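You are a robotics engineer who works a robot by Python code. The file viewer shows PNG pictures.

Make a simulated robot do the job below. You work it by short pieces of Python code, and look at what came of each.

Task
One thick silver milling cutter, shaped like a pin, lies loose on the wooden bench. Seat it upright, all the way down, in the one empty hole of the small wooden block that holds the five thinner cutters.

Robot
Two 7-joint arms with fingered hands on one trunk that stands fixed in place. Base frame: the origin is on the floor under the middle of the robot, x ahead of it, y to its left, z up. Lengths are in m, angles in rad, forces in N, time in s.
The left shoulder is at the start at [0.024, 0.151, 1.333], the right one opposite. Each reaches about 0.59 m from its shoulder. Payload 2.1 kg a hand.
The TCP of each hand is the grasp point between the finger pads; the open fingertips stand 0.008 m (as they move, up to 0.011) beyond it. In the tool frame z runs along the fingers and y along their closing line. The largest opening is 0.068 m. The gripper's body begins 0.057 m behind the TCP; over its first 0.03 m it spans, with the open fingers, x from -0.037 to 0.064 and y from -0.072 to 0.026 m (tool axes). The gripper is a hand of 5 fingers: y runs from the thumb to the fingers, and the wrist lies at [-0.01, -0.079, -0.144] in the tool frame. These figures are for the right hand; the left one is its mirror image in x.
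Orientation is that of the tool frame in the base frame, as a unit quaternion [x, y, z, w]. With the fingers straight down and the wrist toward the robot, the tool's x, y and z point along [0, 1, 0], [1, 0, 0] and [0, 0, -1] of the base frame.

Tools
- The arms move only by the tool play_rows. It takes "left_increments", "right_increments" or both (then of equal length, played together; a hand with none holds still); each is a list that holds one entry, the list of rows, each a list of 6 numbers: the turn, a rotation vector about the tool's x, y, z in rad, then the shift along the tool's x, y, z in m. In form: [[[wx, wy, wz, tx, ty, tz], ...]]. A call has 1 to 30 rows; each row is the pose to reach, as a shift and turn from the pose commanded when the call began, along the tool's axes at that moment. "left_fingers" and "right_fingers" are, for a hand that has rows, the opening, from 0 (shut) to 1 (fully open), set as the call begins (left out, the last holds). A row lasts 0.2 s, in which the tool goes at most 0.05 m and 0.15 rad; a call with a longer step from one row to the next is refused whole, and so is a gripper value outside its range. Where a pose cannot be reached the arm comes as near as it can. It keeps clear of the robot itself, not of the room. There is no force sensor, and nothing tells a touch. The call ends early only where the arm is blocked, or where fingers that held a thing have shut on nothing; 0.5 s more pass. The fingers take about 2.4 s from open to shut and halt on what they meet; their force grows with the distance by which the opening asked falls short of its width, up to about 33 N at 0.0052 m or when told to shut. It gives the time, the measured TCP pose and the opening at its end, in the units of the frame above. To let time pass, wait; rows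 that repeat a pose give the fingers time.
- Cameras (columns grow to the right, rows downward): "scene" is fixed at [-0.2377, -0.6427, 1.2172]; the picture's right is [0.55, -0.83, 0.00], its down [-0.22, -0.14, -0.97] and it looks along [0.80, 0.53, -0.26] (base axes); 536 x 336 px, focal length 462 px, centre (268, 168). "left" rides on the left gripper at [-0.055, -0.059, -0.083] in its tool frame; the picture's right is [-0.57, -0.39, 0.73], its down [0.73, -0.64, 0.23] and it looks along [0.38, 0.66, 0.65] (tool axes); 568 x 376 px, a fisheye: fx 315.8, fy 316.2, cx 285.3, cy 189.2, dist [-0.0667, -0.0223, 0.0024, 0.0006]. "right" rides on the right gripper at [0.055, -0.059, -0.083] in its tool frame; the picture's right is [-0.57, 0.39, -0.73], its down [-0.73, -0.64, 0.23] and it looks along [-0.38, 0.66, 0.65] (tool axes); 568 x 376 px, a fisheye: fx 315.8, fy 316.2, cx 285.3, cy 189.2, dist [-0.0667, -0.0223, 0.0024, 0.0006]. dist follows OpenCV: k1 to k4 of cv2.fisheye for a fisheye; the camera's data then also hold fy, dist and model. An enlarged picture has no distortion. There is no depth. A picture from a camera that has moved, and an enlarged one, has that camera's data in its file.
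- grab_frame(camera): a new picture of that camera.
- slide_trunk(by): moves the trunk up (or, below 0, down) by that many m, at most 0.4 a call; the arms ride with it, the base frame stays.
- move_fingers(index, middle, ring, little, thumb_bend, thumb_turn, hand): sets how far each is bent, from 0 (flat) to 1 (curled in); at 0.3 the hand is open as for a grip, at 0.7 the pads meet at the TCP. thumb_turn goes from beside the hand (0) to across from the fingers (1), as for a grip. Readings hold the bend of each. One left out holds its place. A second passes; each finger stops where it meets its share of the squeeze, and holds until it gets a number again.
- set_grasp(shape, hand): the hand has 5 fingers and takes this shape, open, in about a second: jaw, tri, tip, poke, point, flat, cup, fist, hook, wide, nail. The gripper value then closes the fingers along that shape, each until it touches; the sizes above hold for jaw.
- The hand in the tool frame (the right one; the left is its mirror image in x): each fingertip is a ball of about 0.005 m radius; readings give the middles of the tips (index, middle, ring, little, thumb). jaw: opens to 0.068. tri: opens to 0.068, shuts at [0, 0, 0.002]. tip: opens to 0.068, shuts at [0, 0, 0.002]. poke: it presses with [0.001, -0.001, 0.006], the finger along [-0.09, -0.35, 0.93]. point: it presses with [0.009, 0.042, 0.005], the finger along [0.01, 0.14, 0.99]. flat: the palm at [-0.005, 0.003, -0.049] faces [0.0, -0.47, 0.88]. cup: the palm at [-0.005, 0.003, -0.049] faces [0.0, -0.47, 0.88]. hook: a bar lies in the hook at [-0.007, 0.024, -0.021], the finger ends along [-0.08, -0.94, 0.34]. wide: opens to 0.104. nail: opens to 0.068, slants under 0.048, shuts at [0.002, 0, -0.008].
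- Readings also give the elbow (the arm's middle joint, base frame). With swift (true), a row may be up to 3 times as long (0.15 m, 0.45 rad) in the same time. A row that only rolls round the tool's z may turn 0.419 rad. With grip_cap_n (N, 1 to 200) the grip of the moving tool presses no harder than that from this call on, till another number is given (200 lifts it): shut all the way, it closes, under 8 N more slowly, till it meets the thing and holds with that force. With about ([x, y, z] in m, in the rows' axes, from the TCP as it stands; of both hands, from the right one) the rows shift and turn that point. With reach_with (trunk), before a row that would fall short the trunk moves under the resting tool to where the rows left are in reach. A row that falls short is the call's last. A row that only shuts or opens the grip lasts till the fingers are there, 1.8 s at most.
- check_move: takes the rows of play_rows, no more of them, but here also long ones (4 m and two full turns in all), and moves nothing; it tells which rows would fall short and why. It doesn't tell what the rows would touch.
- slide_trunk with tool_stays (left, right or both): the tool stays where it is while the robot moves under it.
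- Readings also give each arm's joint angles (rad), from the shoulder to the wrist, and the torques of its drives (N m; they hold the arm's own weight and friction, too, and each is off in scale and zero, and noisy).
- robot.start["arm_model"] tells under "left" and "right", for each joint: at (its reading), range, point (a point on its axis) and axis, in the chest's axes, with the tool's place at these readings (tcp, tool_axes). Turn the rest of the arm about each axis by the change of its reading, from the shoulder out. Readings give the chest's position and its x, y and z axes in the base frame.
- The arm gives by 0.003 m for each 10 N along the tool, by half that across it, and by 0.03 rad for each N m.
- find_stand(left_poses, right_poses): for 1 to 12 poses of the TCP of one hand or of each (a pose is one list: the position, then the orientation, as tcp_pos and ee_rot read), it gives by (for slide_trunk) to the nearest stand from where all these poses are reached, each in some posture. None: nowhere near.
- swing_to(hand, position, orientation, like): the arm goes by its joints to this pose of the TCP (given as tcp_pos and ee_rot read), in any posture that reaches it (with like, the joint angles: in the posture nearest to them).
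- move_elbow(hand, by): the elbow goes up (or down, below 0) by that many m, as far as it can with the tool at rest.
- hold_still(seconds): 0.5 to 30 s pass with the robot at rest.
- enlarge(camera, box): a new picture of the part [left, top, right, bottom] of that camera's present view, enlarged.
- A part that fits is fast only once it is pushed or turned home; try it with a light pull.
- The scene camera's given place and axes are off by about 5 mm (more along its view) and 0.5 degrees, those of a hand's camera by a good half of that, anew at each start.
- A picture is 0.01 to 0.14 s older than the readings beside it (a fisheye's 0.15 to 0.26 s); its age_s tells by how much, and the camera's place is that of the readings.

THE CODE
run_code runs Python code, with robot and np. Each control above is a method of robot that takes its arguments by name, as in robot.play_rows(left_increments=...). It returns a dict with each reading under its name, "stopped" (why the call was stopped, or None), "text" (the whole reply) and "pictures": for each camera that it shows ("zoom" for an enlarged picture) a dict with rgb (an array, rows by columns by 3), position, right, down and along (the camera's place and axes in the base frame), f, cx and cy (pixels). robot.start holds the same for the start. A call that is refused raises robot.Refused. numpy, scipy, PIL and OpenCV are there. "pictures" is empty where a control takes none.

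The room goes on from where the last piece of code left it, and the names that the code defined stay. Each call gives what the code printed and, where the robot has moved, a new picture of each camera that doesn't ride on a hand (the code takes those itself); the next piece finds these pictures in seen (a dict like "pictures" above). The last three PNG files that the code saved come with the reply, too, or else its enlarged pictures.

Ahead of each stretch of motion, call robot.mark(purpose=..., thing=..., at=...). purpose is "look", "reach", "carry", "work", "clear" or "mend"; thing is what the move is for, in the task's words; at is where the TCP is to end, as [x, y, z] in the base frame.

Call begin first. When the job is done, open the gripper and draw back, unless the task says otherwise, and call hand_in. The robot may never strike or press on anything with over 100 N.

Request:
begin()

```text
The code runs in /workdir/runs/start0.
clock: 0.0
left_tcp_pos: [0.2053, -0.0288, 1.0923]
left_ee_rot: [0.707, 0.707, 0.0, -0.001]
left_width: 0.0678
left_shape: jaw
left_bend: [0.3, 0.3, 0.3, 0.3, 0.3, 0.97]
left_fingertips: [[-0.0038, 0.0371, 0.0017], [0.0069, 0.0394, 0.0029], [0.0187, 0.0398, -0.0003], [0.0287, 0.0364, -0.0133], [-0.0008, -0.0395, 0.0011]]
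left_joint angles: [0.211, 0.066, -1.141, 2.3, -0.424, -2.007, 0.918]
left_joint torques: [1.96, -1.58, 0.49, 1.71, -0.17, 0.16, 0.03]
left_elbow: [0.0784, 0.1411, 1.1201]
right_tcp_pos: [0.2847, -0.3047, 1.1217]
right_ee_rot: [0.707, 0.707, -0.001, -0.001]
right_width: 0.0678
right_shape: jaw
right_bend: [0.3, 0.3, 0.3, 0.3, 0.3, 0.97]
right_fingertips: [[0.0039, 0.0383, 0.0015], [-0.0075, 0.0387, 0.0033], [-0.0182, 0.039, 0.0], [-0.0276, 0.0371, -0.0114], [-0.0002, -0.0391, 0.0012]]
right_joint angles: [-0.421, 1.082, 0.438, 2.121, 0.967, -1.138, 0.325]
right_joint torques: [1.6, 3.68, 2.37, 1.1, -0.04, 0.22, 0.03]
right_elbow: [0.0054, -0.3485, 1.2409]
trunk travel left (down, up): [-0.572, 0.331]
chest position: [0.0065, -0.0017, 1.3344]
chest axes: [[0.9998, 0.0, -0.0201], [0.0, 1.0, 0.002], [0.0201, -0.002, 0.9998]]
at 0 s; pictures: scene
```

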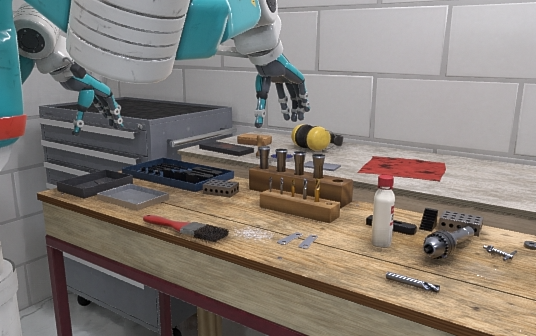

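```python
from PIL import Image
import json
def save(p,name,scale=1):
    im=Image.fromarray(np.asarray(p['rgb']).astype(np.uint8))
    if scale!=1: im=im.resize((int(im.width*scale),int(im.height*scale)),Image.LANCZOS)
    im.save(name)
s=robot.start
print(s.keys())
for k,v in s['pictures']['scene'].items():
    if k!='rgb': print(k,v)
print(s['arm_model'])
z1=robot.enlarge(camera='scene',box=[240,135,370,235])['pictures']['zoom']
z2=robot.enlarge(camera='scene',box=[370,240,470,310])['pictures']['zoom']
for k,v in z1.items():
    if k!='rgb': print(k,v)
print(z1['rgb'].shape)
r0=robot.grab_frame(camera='right')['pictures']['right']
save(z1,'a.png');save(z2,'b.png');save(r0,'c.png',2)
```

```text
dict_keys(['stopped', 'text', 'clock', 'left_tcp_pos', 'left_ee_rot', 'left_width', 'left_shape', 'left_bend', 'left_fingertips', 'left_joint angles', 'left_joint torques', 'left_elbow', 'right_tcp_pos', 'right_ee_rot', 'right_width', 'right_shape', 'right_bend', 'right_fingertips', 'right_joint angles', 'right_joint torques', 'right_elbow', 'trunk travel left (down, up)', 'chest position', 'chest axes', 'pictures', 'arm_model'])
position [-0.2377 -0.6427  1.2172]
right [ 0.5531 -0.8331  0.    ]
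down [-0.2164 -0.1436 -0.9657]
along [ 0.8046  0.5341 -0.2597]
f 461.6
cx 268.0
cy 168.0
age_s 0.041
{'left': {'at': [0.21171, 0.06562, -1.14092, 2.30087, -0.42412, -2.00643, 0.91804], 'range': [[-1.15192, 2.96706], [-0.40143, 2.56563], [-2.56563, 2.56563], [0.03491, 2.51327], [-2.86234, 2.86234], [-2.00713, 2.00713], [-3.00197, 3.00197]], 'point': [[0.0173, 0.0944, 0.0], [0.0173, 0.1536, -0.0001], [0.0312, 0.1577, -0.064], [0.0742, 0.1444, -0.2123], [0.0964, 0.084, -0.1867], [0.1199, -0.0145, -0.0942], [0.1539, -0.0146, -0.1375]], 'axis': [[0.0, -1.0, 0.002], [0.9773, 0.0004, 0.212], [-0.2116, -0.0635, 0.9753], [-0.8826, -0.4162, -0.2186], [-0.1717, 0.7182, -0.6743], [-0.6243, -0.6088, -0.4894], [-0.6184, 0.0024, 0.7859]], 'slides': [False, False, False, False, False, False, False], 'tcp': [0.2021, -0.0248, -0.2364], 'tool_axes': [[0.0, 1.0, -0.003], [0.9998, 0.0, 0.0209], [0.0209, -0.003, -0.9998]]}, 'right': {'at': [-0.42062, 1.08158, 0.43825, 2.11988, 0.96744, -1.13813, 0.32463], 'range': [[-1.15192, 2.96706], [-0.40143, 2.56563], [-2.56563, 2.56563], [0.03491, 2.51327], [-2.86234, 2.86234], [-2.00713, 2.00713], [-3.00197, 3.00197]], 'point': [[0.0173, -0.089, 0.0004], [0.0173, -0.1481, 0.0005], [0.0048, -0.206, -0.0275], [0.0004, -0.3462, -0.0935], [0.0696, -0.3492, -0.0901], [0.1978, -0.3093, -0.0625], [0.2318, -0.3095, -0.1057]], 'axis': [[0.0, -1.0, 0.002], [-0.9136, 0.0009, 0.4065], [-0.191, -0.8836, -0.4275], [-0.0628, -0.4236, 0.9037], [0.9353, 0.2909, 0.2014], [0.2511, -0.9468, 0.2015], [0.6185, -0.0033, -0.7858]], 'slides': [False, False, False, False, False, False, False], 'tcp': [0.28, -0.3, -0.2047], 'tool_axes': [[-0.0004, 1.0, -0.0045], [0.9998, 0.0005, 0.021], [0.021, -0.0044, -0.9998]]}}
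position [-0.2377 -0.6427  1.2172]
right [ 0.5531 -0.8331  0.    ]
down [-0.2164 -0.1436 -0.9657]
along [ 0.8046  0.5341 -0.2597]
f 1550.9
cx 143.7
cy 110.9
age_s 0.041
(336, 536, 3)
at 0 s; pictures: a.png, b.png, c.png
```

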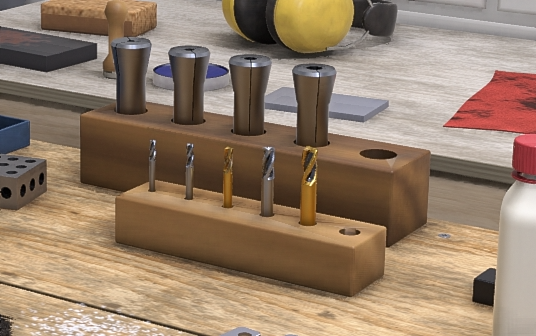

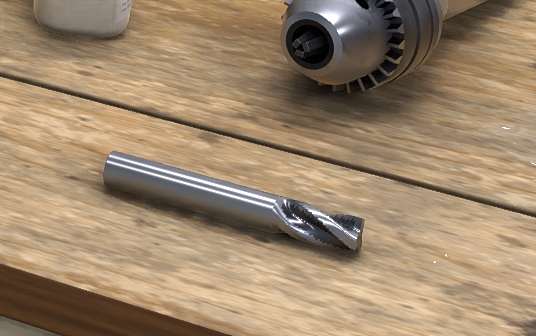

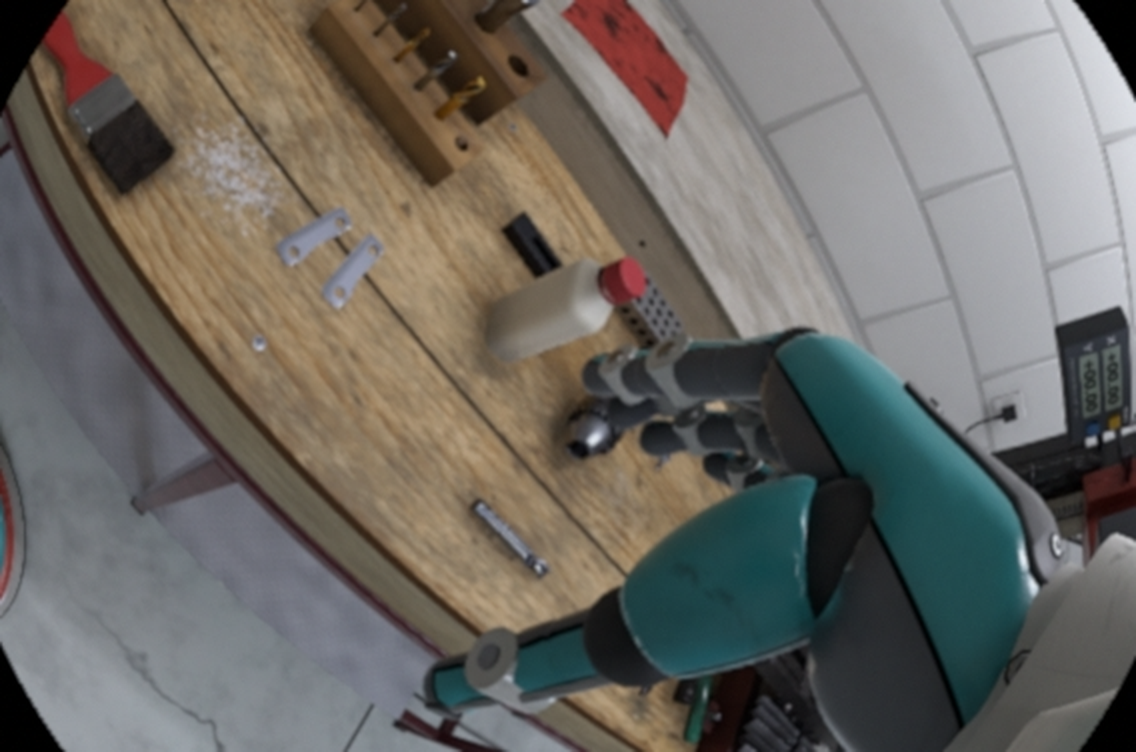

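```python
def meta(p):
    return {k:v for k,v in p.items() if k!='rgb'}
print(meta(r0))
rz1=robot.enlarge(camera='right',box=[170,20,290,100])['pictures']['zoom']
rz2=robot.enlarge(camera='right',box=[210,235,300,300])['pictures']['zoom']
l0=robot.grab_frame(camera='left')['pictures']['left']
print(meta(rz1),rz1['rgb'].shape);print(meta(rz2));print(meta(l0))
save(rz1,'a.png',2);save(rz2,'b.png',2);save(l0,'c.png',2)
```

```text
{'position': array([ 0.2251, -0.2498,  1.2044]), 'right': array([ 0.3864, -0.5667,  0.7277]), 'down': array([-0.642 , -0.7318, -0.229 ]), 'along': array([ 0.6622, -0.3786, -0.6466]), 'f': 315.8, 'cx': 285.3, 'cy': 189.2, 'fy': 316.2, 'dist': array([-0.0667, -0.0223,  0.0024,  0.0006]), 'model': 'fisheye', 'age_s': 0.199}
{'position': array([ 0.2251, -0.2498,  1.2044]), 'right': array([ 0.3864, -0.5667,  0.7277]), 'down': array([-0.642 , -0.7318, -0.229 ]), 'along': array([ 0.6622, -0.3786, -0.6466]), 'f': 1223.6, 'cx': 547.0, 'cy': 863.0, 'age_s': 0.199} (568, 568, 3)
{'position': array([ 0.2251, -0.2498,  1.2044]), 'right': array([ 0.3864, -0.5667,  0.7277]), 'down': array([-0.642 , -0.7318, -0.229 ]), 'along': array([ 0.6622, -0.3786, -0.6466]), 'f': 1850.6, 'cx': 476.9, 'cy': -201.5, 'age_s': 0.199}
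{'position': array([ 0.1475, -0.0861,  1.1766]), 'right': array([-0.3874, -0.5655, -0.728 ]), 'down': array([-0.6405,  0.7331, -0.2286]), 'along': array([ 0.6631,  0.3777, -0.6464]), 'f': 315.8, 'cx': 285.3, 'cy': 189.2, 'fy': 316.2, 'dist': array([-0.0667, -0.0223,  0.0024,  0.0006]), 'model': 'fisheye', 'age_s': 0.203}
at 0 s; pictures: a.png, b.png, c.png
```

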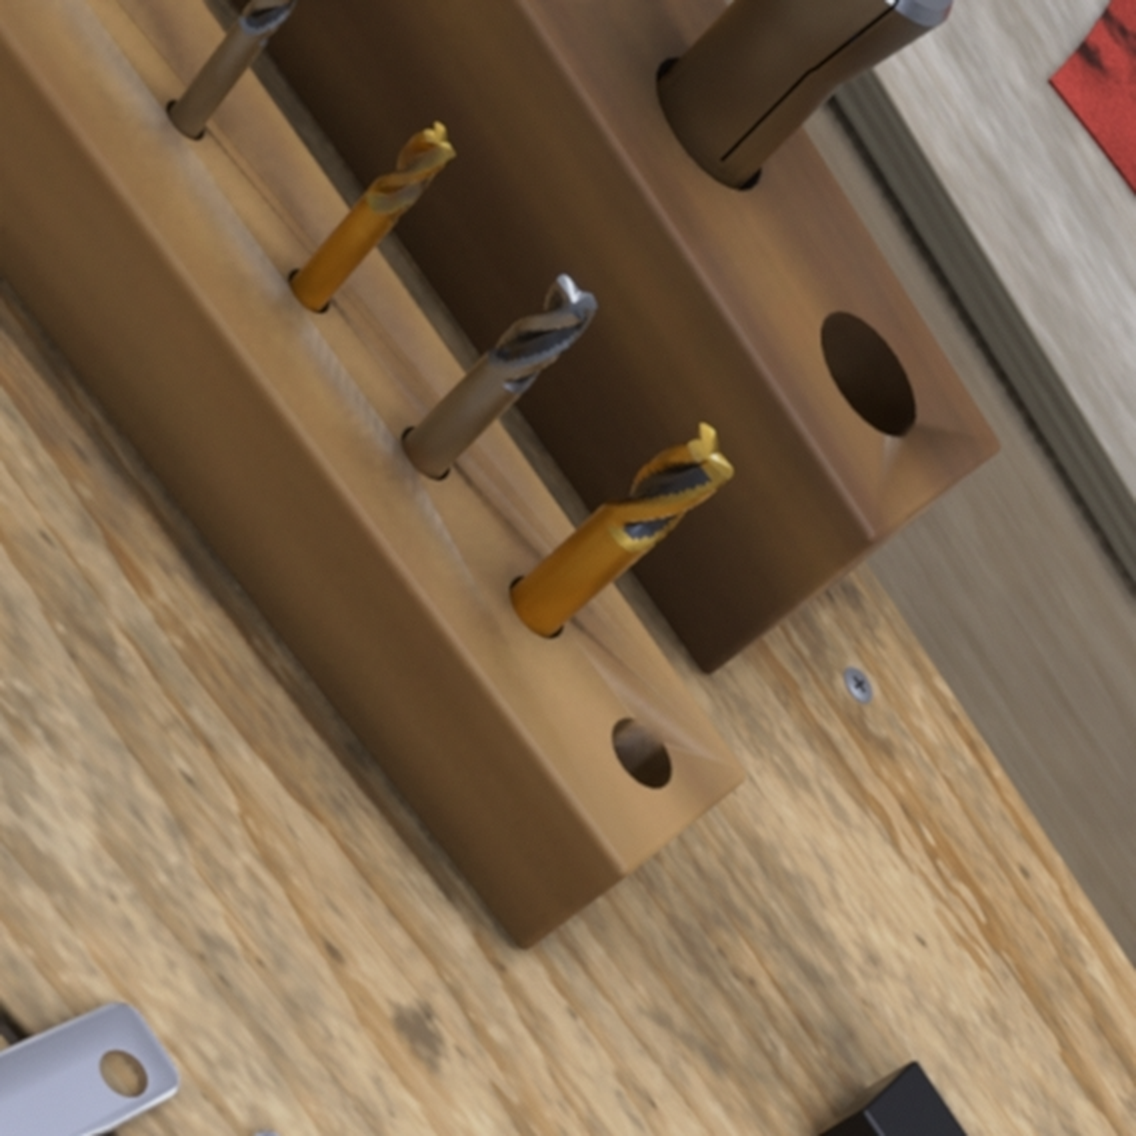

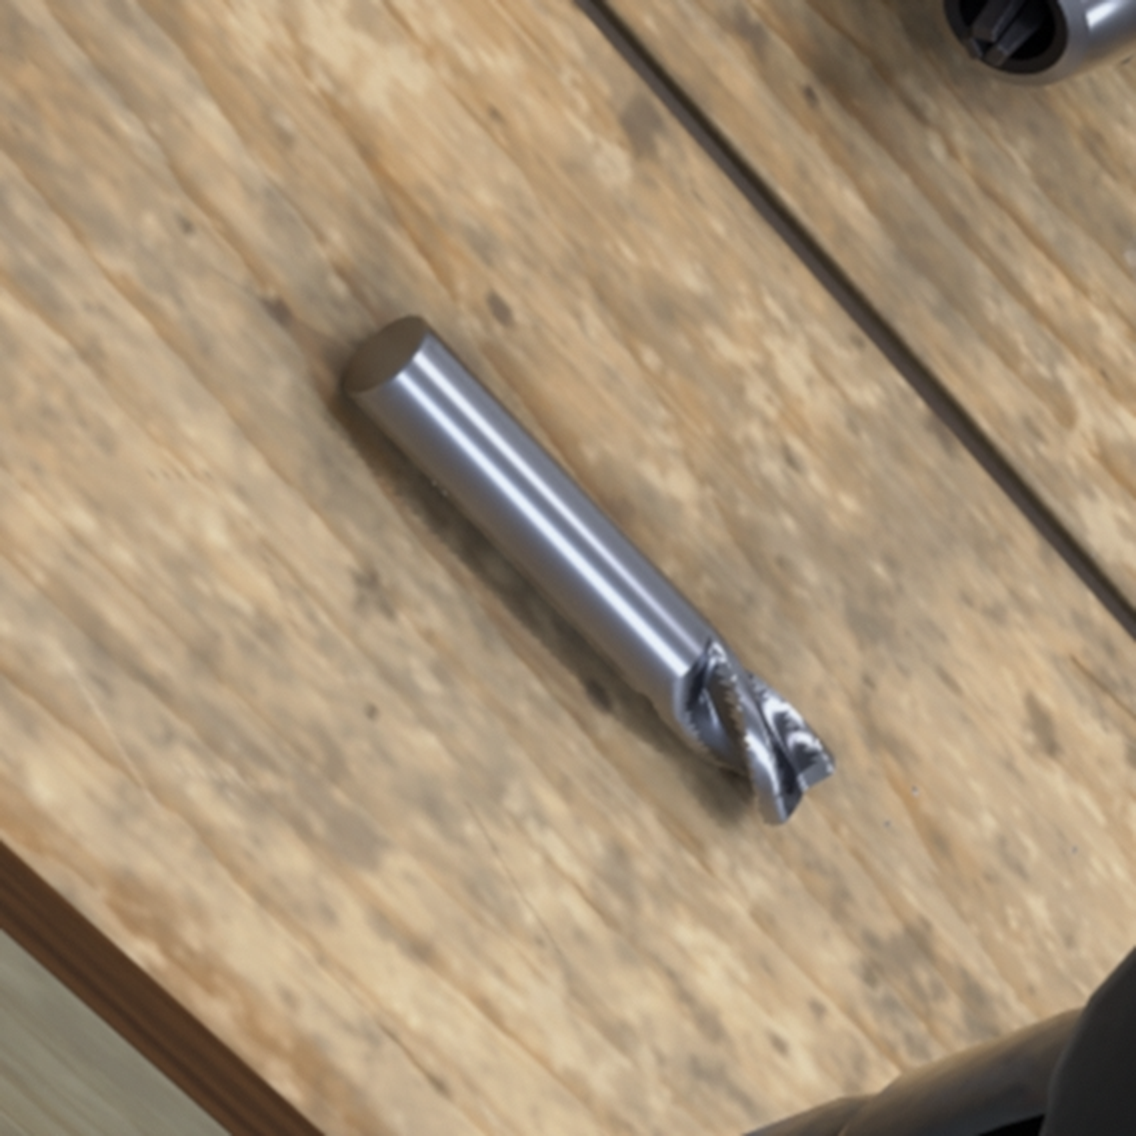

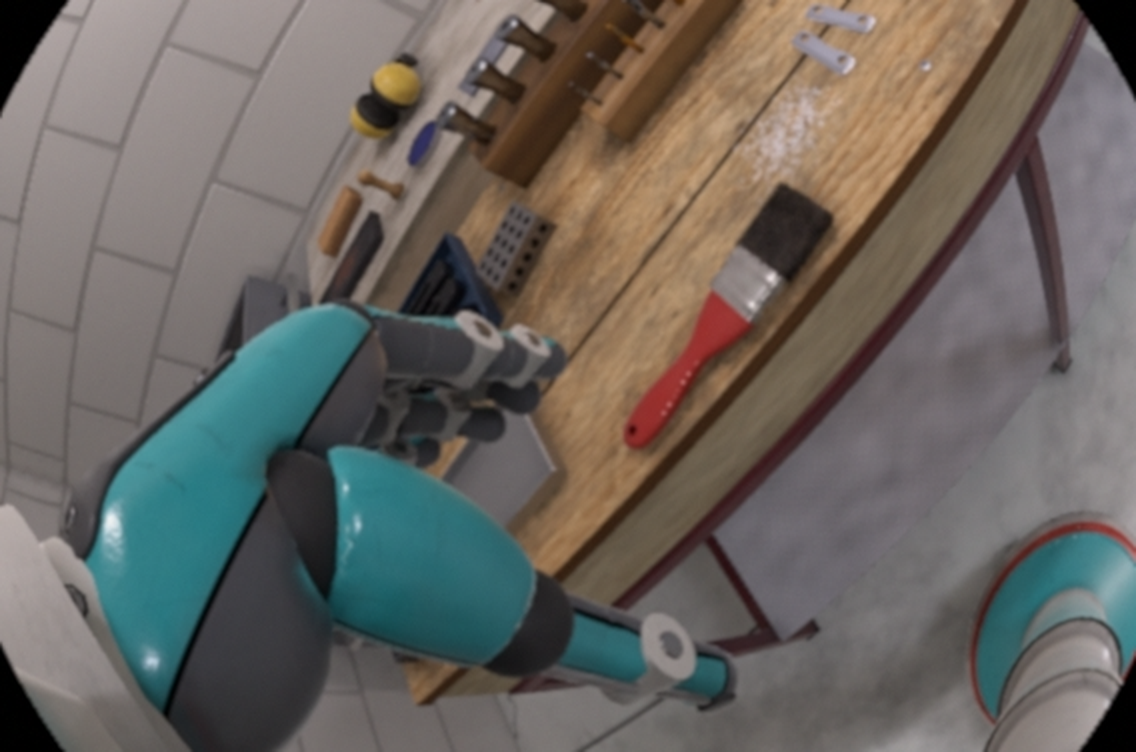

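```python
import cv2
from scipy.spatial.transform import Rotation as Rot
from scipy.optimize import least_squares
np.set_printoptions(precision=4,suppress=True,linewidth=160)
def axes(p):
    M=np.array([p['right'],p['down'],p['along']],float).T
    U,_,Vt=np.linalg.svd(M); return U@Vt
def ray(p,u,v):
    if p.get('model')=='fisheye':
        K=np.array([[p['f'],0,p['cx']],[0,p['fy'],p['cy']],[0,0,1.]])
        q=cv2.fisheye.undistortPoints(np.array([[[u,v]]],float),K,np.array(p['dist'],float))[0,0]
        d=np.array([q[0],q[1],1.])
    else:
        d=np.array([(u-p['cx'])/p['f'],(v-p['cy'])/p['f'],1.])
    d=axes(p)@d
    return np.array(p['position'],float),d/np.linalg.norm(d)
def proj(p,X):
    c=axes(p).T@(np.array(X,float)-p['position'])
    if p.get('model')=='fisheye':
        r=np.hypot(c[0],c[1]);th=np.arctan2(r,c[2]);k=p['dist']
        td=th*(1+k[0]*th**2+k[1]*th**4+k[2]*th**6+k[3]*th**8)
        return np.array([p['cx']+p['f']*td*c[0]/r,p['cy']+p['fy']*td*c[1]/r])
    return np.array([p['cx']+p['f']*c[0]/c[2],p['cy']+p['f']*c[1]/c[2]])
def tri(*rs):
    A=np.zeros((3,3));b=np.zeros(3)
    for o,d in rs:
        M=np.eye(3)-np.outer(d,d);A+=M;b+=M@o
    X=np.linalg.solve(A,b)
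    return X,[round(float(np.linalg.norm(np.cross(X-o,d))),4) for o,d in rs]
def onz(r,z):
    o,d=r;return o+d*(z-o[2])/d[2]
print('hole',tri(ray(z1,349.5,231.5),ray(rz1,642/2,753/2)))
print('bighole',tri(ray(z1,378.5,154),ray(rz1,868/2,373/2)))
print('blk bottom corner',tri(ray(z1,351,296),ray(rz1,525/2,948/2)))
print('blk top corner',tri(ray(z1,351,250),ray(rz1,624/2,874/2)))
print('blk top corner2',tri(ray(z1,386,228),ray(rz1,745/2,774/2)))
print('gold base',tri(ray(z1,308,223),ray(rz1,538/2,607/2)))
print('gold top',tri(ray(z1,310,148),ray(rz1,712/2,452/2)))
print('screw',tri(ray(z1,444,236),ray(rz1,858/2,685/2)))
print('cutter shank end',tri(ray(z2,109,171),ray(rz2,386/2,355/2)))
print('cutter tip',tri(ray(z2,360,233),ray(rz2,800/2,790/2)))
z3=robot.enlarge(camera='scene',box=[300,175,360,225])['pictures']['zoom']
z4=robot.enlarge(camera='scene',box=[340,160,536,290])['pictures']['zoom']
rz3=robot.enlarge(camera='right',box=[230,100,350,240])['pictures']['zoom']
save(z3,'a.png',2);save(z4,'b.png',2);save(rz3,'c.png',2)
```

```text
hole (array([ 0.606 , -0.2407,  0.8912]), [0.0025, 0.0025])
bighole (array([ 0.7118, -0.2097,  0.9109]), [0.0024, 0.0024])
blk bottom corner (array([ 0.5833, -0.2547,  0.8585]), [0.0029, 0.0029])
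blk top corner (array([ 0.5823, -0.2544,  0.8895]), [0.0035, 0.0035])
blk top corner2 (array([ 0.63  , -0.2547,  0.8893]), [0.0025, 0.0025])
gold base (array([ 0.6069, -0.2109,  0.8908]), [0.0025, 0.0025])
gold top (array([ 0.6053, -0.2114,  0.9416]), [0.0025, 0.0025])
screw (array([ 0.7262, -0.2554,  0.8558]), [0.0029, 0.0029])
cutter shank end (array([ 0.4224, -0.4343,  0.8629]), [0.003, 0.003])
cutter tip (array([ 0.4215, -0.5143,  0.8653]), [0.0023, 0.0023])
at 0 s; pictures: a.png, b.png, c.png
```

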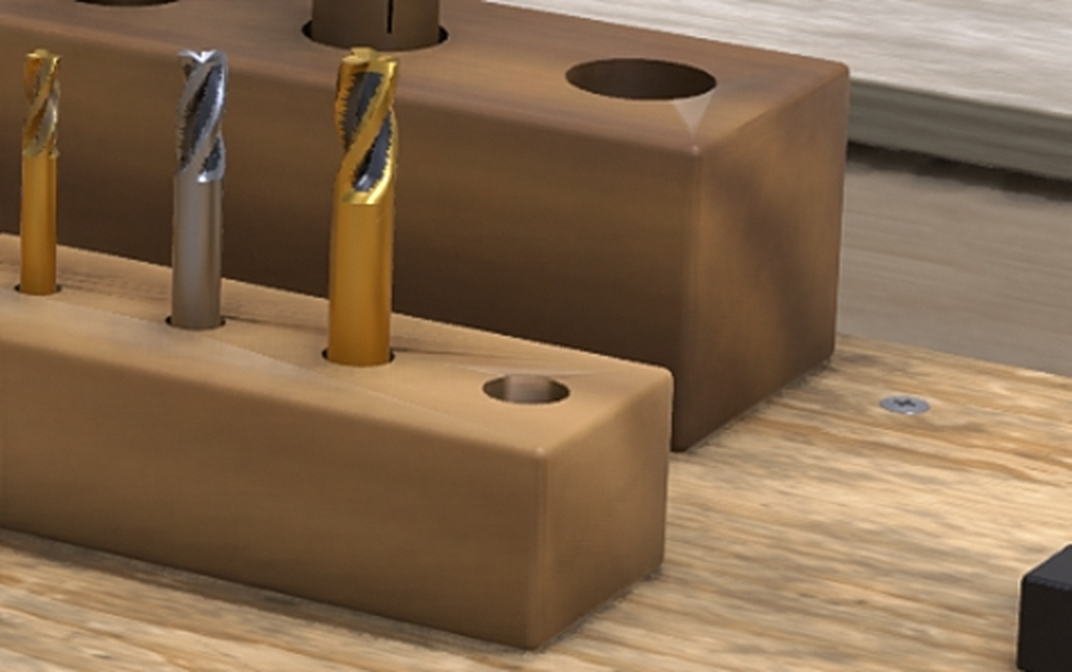

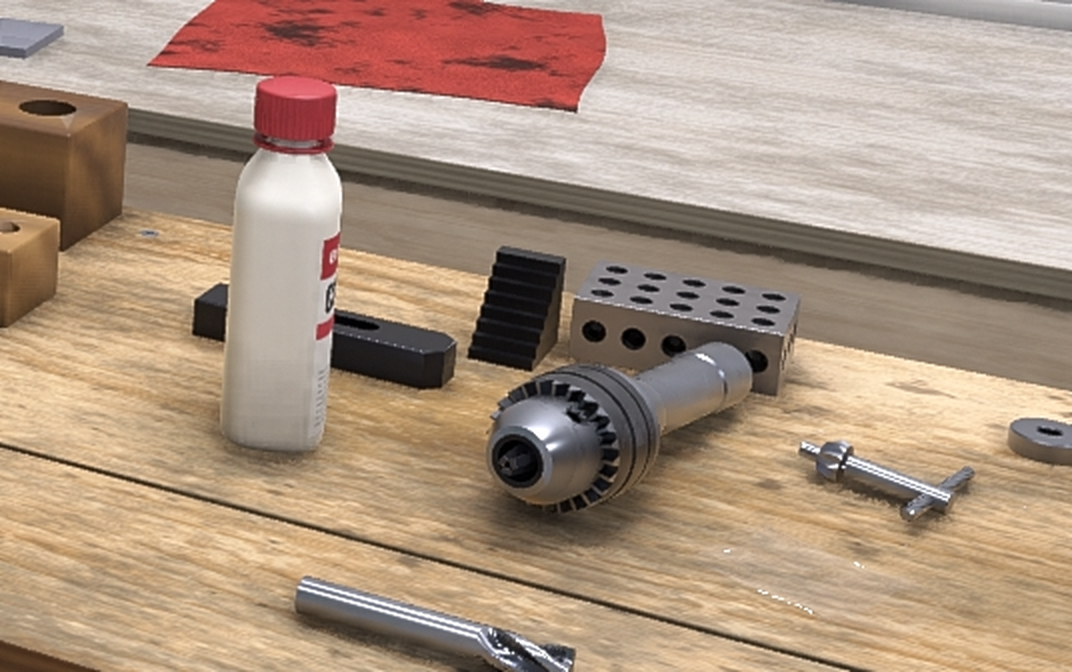

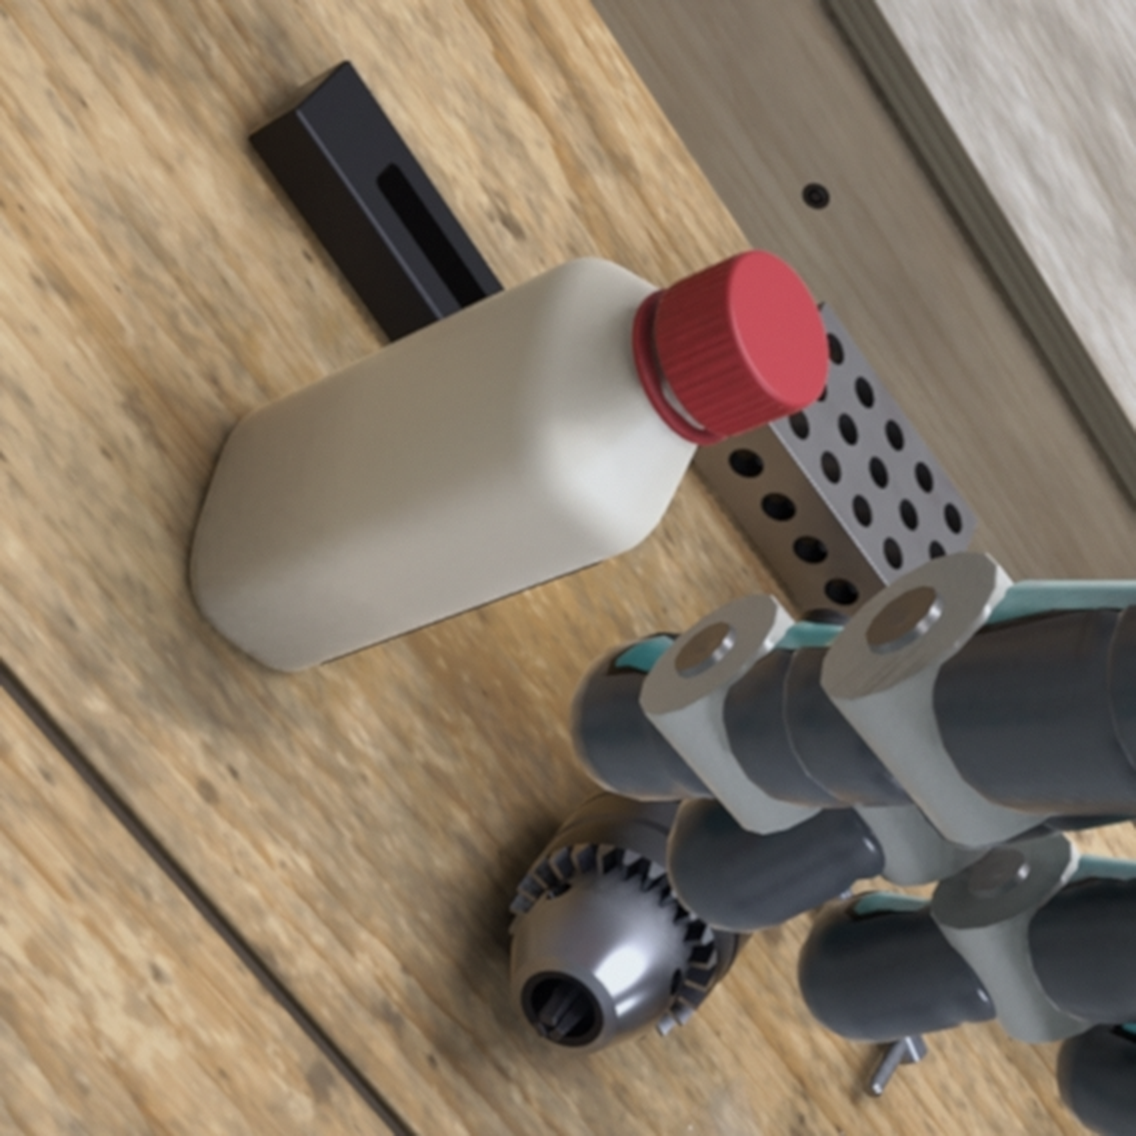

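```python
print('bottle cap',tri(ray(z4,296/2,86/2),ray(rz3,778/2,328/2)))
print('chuck nose',tri(ray(z4,517/2,461/2),ray(rz3,563/2,1008/2)))
for uv in [(192,575),(240,420),(290,670)]: print('bottle base',onz(ray(rz3,uv[0]/2,uv[1]/2),0.859))
for uv in [(0,840),(325,1136)]: print('bench edge',onz(ray(rz2,uv[0]/2,uv[1]/2),0.857))
R0=np.array([[0,1,0],[1,0,0],[0,0,-1.]]).T
def Rx(a): return Rot.from_euler('x',a,degrees=True).as_matrix()
def Ry(a): return Rot.from_euler('y',a,degrees=True).as_matrix()
def Rz(a): return Rot.from_euler('z',a,degrees=True).as_matrix()
def pose(p,R): return [float(x) for x in p]+[float(x) for x in Rot.from_matrix(R).as_quat()]
pg=[0.422,-0.485,0.866]; pi_=[0.606,-0.241,0.925]
def fs(ps):
    try:
        r=robot.find_stand(right_poses=ps); return r['text']
    except Exception as e: return str(e)
for a in [0,20,40]:
    print('pick',a,fs([pose(pg,Rx(a)@R0)]))
    print('pick flipped',a,fs([pose(pg,Rx(a)@Rz(180)@R0)]))
    for yaw in [45,70,90,110]:
        Ri=Rz(yaw)@Rx(-90)@Rx(a)@R0
        print('  ins',a,yaw,Ri[:,2],fs([pose(pi_,Ri)]))
```

```text
bottle cap (array([ 0.5503, -0.3771,  0.9866]), [0.0019, 0.0019])
chuck nose (array([ 0.5092, -0.4737,  0.8851]), [0.0026, 0.0026])
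bottle base [ 0.5319 -0.3704  0.859 ]
bottle base [ 0.568  -0.3581  0.859 ]
bottle base [ 0.5361 -0.3985  0.859 ]
bench edge [ 0.3574 -0.4322  0.857 ]
bench edge [ 0.3574 -0.4853  0.857 ]
pick 0 by: None
pick flipped 0 by: None
  ins 0 45 [ 0.7071 -0.7071 -0.    ] by: -0.4
  ins 0 70 [ 0.9397 -0.342  -0.    ] by: -0.4
  ins 0 90 [ 1. -0. -0.] by: None
  ins 0 110 [ 0.9397  0.342  -0.    ] by: None
pick 20 by: None
pick flipped 20 by: None
  ins 20 45 [ 0.6645 -0.6645 -0.342 ] by: None
  ins 20 70 [ 0.883  -0.3214 -0.342 ] by: None
  ins 20 90 [ 0.9397 -0.     -0.342 ] by: None
  ins 20 110 [ 0.883   0.3214 -0.342 ] by: None
pick 40 by: None
pick flipped 40 by: None
  ins 40 45 [ 0.5417 -0.5417 -0.6428] by: None
  ins 40 70 [ 0.7198 -0.262  -0.6428] by: None
  ins 40 90 [ 0.766  -0.     -0.6428] by: None
  ins 40 110 [ 0.7198  0.262  -0.6428] by: None
at 0 s; pictures: scene
```

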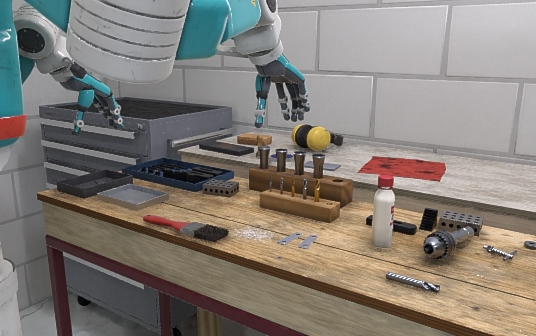

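```python
st=robot.start
def cur(r,h='right'):
    return np.array(r[h+'_tcp_pos'],float),Rot.from_quat(r[h+'_ee_rot']).as_matrix()
def row(p0,Rc,p,R):
    return [float(x) for x in Rot.from_matrix(Rc.T@R).as_rotvec()]+[float(x) for x in Rc.T@(np.array(p)-p0)]
p0,Rc=cur(st)
for p,R in [(pg,R0),(pg,Rx(-20)@R0),(pg,Rx(-40)@R0),(pg,Rx(20)@R0),(pi_,Rz(70)@Rx(-70)@R0)]:
    r=robot.check_move(right_increments=[[row(p0,Rc,p,R)]])
    print(r['text']);print('--')
for a in [0,-10,-20,-30,-40,-50]:
    print(a,[fs([pose(pg,Ry(-b)@Rx(a)@R0)]) for b in [0,10,20,30,40]])
for z in [1.1,1.0,0.9,0.8,0.7,0.6,0.5]:
    print(z,[fs([pose([x,-0.15,z],R0)]) for x in [0.45,0.5,0.55,0.6,0.65,0.7]])
```

```text
right hand would fall short: row 1 (row 1: the arm is stretched; short by 0.153 m and 0.0 rad; no clear posture reaches the last pose from here; with reach_with the robot looks for a place from which the rows are in reach)
right fingertips at the last pose, as now bent (base frame): [[0.46, -0.48, 0.865], [0.461, -0.491, 0.864], [0.461, -0.502, 0.867], [0.459, -0.512, 0.879], [0.383, -0.484, 0.866]]
--
right hand would fall short: row 1 (row 1: the arm is stretched; short by 0.133 m and 0.14 rad; the last pose is in reach with the trunk moved by -0.3 m; with reach_with the robot looks for a place from which the rows are in reach)
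right fingertips at the last pose, as now bent (base frame): [[0.46, -0.481, 0.864], [0.461, -0.492, 0.867], [0.461, -0.501, 0.873], [0.459, -0.506, 0.888], [0.383, -0.484, 0.866]]
--
right hand would fall short: row 1 (row 1: the arm is stretched; short by 0.119 m and 0.227 rad; the last pose is in reach with the trunk moved by -0.3 m; with reach_with the robot looks for a place from which the rows are in reach)
right fingertips at the last pose, as now bent (base frame): [[0.46, -0.482, 0.863], [0.461, -0.491, 0.87], [0.461, -0.498, 0.879], [0.458, -0.498, 0.894], [0.383, -0.485, 0.866]]
--
right hand would fall short: row 1 (row 1: the arm is stretched; short by 0.171 m and 0.175 rad; no clear posture reaches the last pose from here; with reach_with the robot looks for a place from which the rows are in reach)
right fingertips at the last pose, as now bent (base frame): [[0.46, -0.479, 0.867], [0.461, -0.489, 0.862], [0.461, -0.501, 0.861], [0.459, -0.514, 0.869], [0.383, -0.484, 0.866]]
--
right hand would fall short: row 1 (row 1: the arm is stretched; short by 0.142 m and 0.628 rad; the last pose is in reach with the trunk moved by -0.35 m; with reach_with the robot looks for a place from which the rows are in reach)
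right fingertips at the last pose, as now bent (base frame): [[0.619, -0.204, 0.922], [0.624, -0.205, 0.932], [0.624, -0.205, 0.943], [0.616, -0.204, 0.957], [0.593, -0.277, 0.926]]
--
0 ['by: None', 'by: None', 'by: None', 'by: None', 'by: -0.4']
-10 ['by: None', 'by: None', 'by: -0.4', 'by: -0.4', 'by: -0.4']
-20 ['by: None', 'by: -0.4', 'by: -0.4', 'by: -0.4', 'by: -0.4']
-30 ['by: -0.4', 'by: -0.4', 'by: -0.4', 'by: -0.4', 'by: -0.4']
-40 ['by: -0.4', 'by: -0.4', 'by: -0.4', 'by: -0.4', 'by: -0.4']
-50 ['by: -0.4', 'by: -0.4', 'by: -0.4', 'by: -0.4', 'by: -0.4']
1.1 ['by: -0.1', 'by: -0.1', 'by: None', 'by: None', 'by: None', 'by: None']
1.0 ['by: -0.2', 'by: -0.2', 'by: None', 'by: None', 'by: None', 'by: None']
0.9 ['by: -0.3', 'by: -0.3', 'by: None', 'by: None', 'by: None', 'by: None']
0.8 ['by: -0.3', 'by: -0.4', 'by: None', 'by: None', 'by: None', 'by: None']
0.7 ['by: -0.4', 'by: -0.5', 'by: -0.5', 'by: None', 'by: None', 'by: None']
0.6 ['by: -0.5', 'by: -0.5', 'by: -0.5', 'by: None', 'by: None', 'by: None']
0.5 ['by: -0.5', 'by: -0.5', 'by: None', 'by: None', 'by: None', 'by: None']
at 0 s; pictures: scene
```

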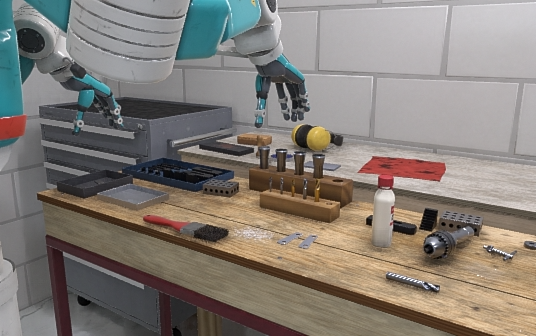

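```python
AM=robot.start['arm_model']['right']
P=np.array(AM['point']);A=np.array(AM['axis']);A/=np.linalg.norm(A,axis=1)[:,None];Q0=np.array(AM['at']);RG=np.array(AM['range'])
def fk(q):
    R=np.eye(3);t=np.zeros(3);pts=[]
    for i in range(7):
        pts.append(R@P[i]+t)
        Ri=Rot.from_rotvec(A[i]*(q[i]-Q0[i])).as_matrix()
        t=t+R@(P[i]-Ri@P[i]);R=R@Ri
    return R@np.array(AM['tcp'])+t,R@np.array(AM['tool_axes']).T,np.array(pts)
for e in [0.035,0.2,0.35,0.5,0.7,1.0]:
    q=Q0.copy();q[3]=e;_,_,pts=fk(q);print(e,np.linalg.norm(pts[5]-pts[1]))
import re
def chk(p,R):
    t=robot.check_move(right_increments=[[row(p0,Rc,p,R)]])['text']
    m=re.search(r'trunk moved by (-?[\d.]+)',t)
    if 'fall short' not in t: return 0
    return float(m.group(1)) if m else None
W=np.array([-0.01,-0.079,-0.144])
Rh=Rz(29)@np.array([[0,0,1],[0,-1,0],[1,0,0.]]).T
for z in [1.1,1.0,0.93]:
    print(z,[(x,chk(np.array([x,-0.15,z])-Rh@W,Rh)) for x in [0.44,0.45,0.46,0.47,0.48,0.49,0.5,0.51]])
for a in [0,-5,-10,-15]:
    print(a,[chk([0.422,-0.472,0.866],Ry(-b)@Rx(a)@R0) for b in [0,5,10,15]])
```

```text
0.035 0.42088456567892985
0.2 0.42303096799646567
0.35 0.42248905389419755
0.5 0.4195754907161245
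0.7 0.4120318768910913
1.0 0.39304574664403685
1.1 [(0.44, -0.15), (0.45, -0.15), (0.46, -0.2), (0.47, None), (0.48, None), (0.49, None), (0.5, None), (0.51, None)]
1.0 [(0.44, -0.3), (0.45, -0.25), (0.46, -0.3), (0.47, -0.3), (0.48, -0.4), (0.49, None), (0.5, None), (0.51, None)]
0.93 [(0.44, -0.35), (0.45, -0.4), (0.46, -0.3), (0.47, -0.35), (0.48, -0.4), (0.49, -0.45), (0.5, None), (0.51, None)]
0 [None, None, -0.35, -0.3]
-5 [None, -0.35, -0.3, -0.3]
-10 [-0.3, -0.3, -0.25, -0.25]
-15 [-0.3, -0.25, -0.25, -0.35]
at 0 s; pictures: scene
```

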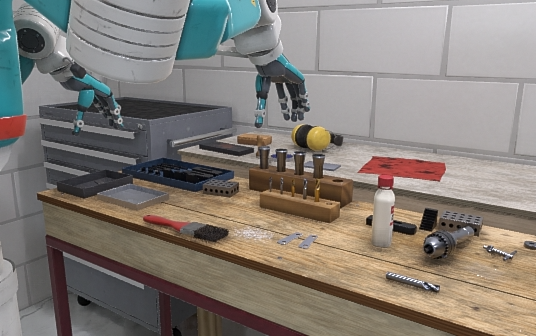

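```python
def zoom(cam,box): return robot.enlarge(camera=cam,box=[int(round(b)) for b in box])['pictures']['zoom']
def tiles(cam,x0,y0,x1,y1,w,h):
    out=[]
    for y in np.linspace(y0,y1-h,int(np.ceil((y1-y0)/h))):
        for x in np.linspace(x0,x1-w,int(np.ceil((x1-x0)/w))):
            try: out.append(zoom(cam,[x,y,x+w,y+h]))
            except robot.Refused as e: print('ref',x,y,e)
    return out
T_scene=tiles('scene',140,190,536,330,110,70)
T_r0=tiles('right',30,0,350,320,110,110)
T_l0=tiles('left',250,0,500,220,110,110)
print(len(T_scene),len(T_r0),len(T_l0))
def ortho(T,z,xr=(0.35,0.75),yr=(-0.65,0.0),res=0.0005):
    xs=np.arange(xr[1],xr[0],-res);ys=np.arange(yr[1],yr[0],-res)
    X,Y=np.meshgrid(xs,ys,indexing='ij');G=np.stack([X,Y,np.full_like(X,z)],-1)
    out=np.zeros(X.shape+(3,),np.uint8);best=np.zeros(X.shape)
    for p in T:
        c=(G-p['position'])@axes(p)
        u=p['cx']+p['f']*c[...,0]/c[...,2];v=p['cy']+p['f']*c[...,1]/c[...,2]
        H,Wd=p['rgb'].shape[:2]
        m=np.minimum(np.minimum(u,Wd-u),np.minimum(v,H-v))-1;m[c[...,2]<=0]=-1
        im=cv2.remap(np.asarray(p['rgb']),(u-0.5).astype(np.float32),(v-0.5).astype(np.float32),cv2.INTER_LINEAR)
        k=m>best;out[k]=im[k];best[k]=m[k]
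    return out,xs,ys
for T,n in [(T_scene,'a'),(T_r0,'b'),(T_l0,'c')]:
    Image.fromarray(ortho(T,0.857)[0]).save(n+'.png')
f0=[zoom('right',[280,160,380,260]),zoom('right',[195,300,285,376])]
sh0=zoom('scene',[240,55,330,135])
```

```text
8 9 6
at 0 s; pictures: a.png, b.png, c.png
```

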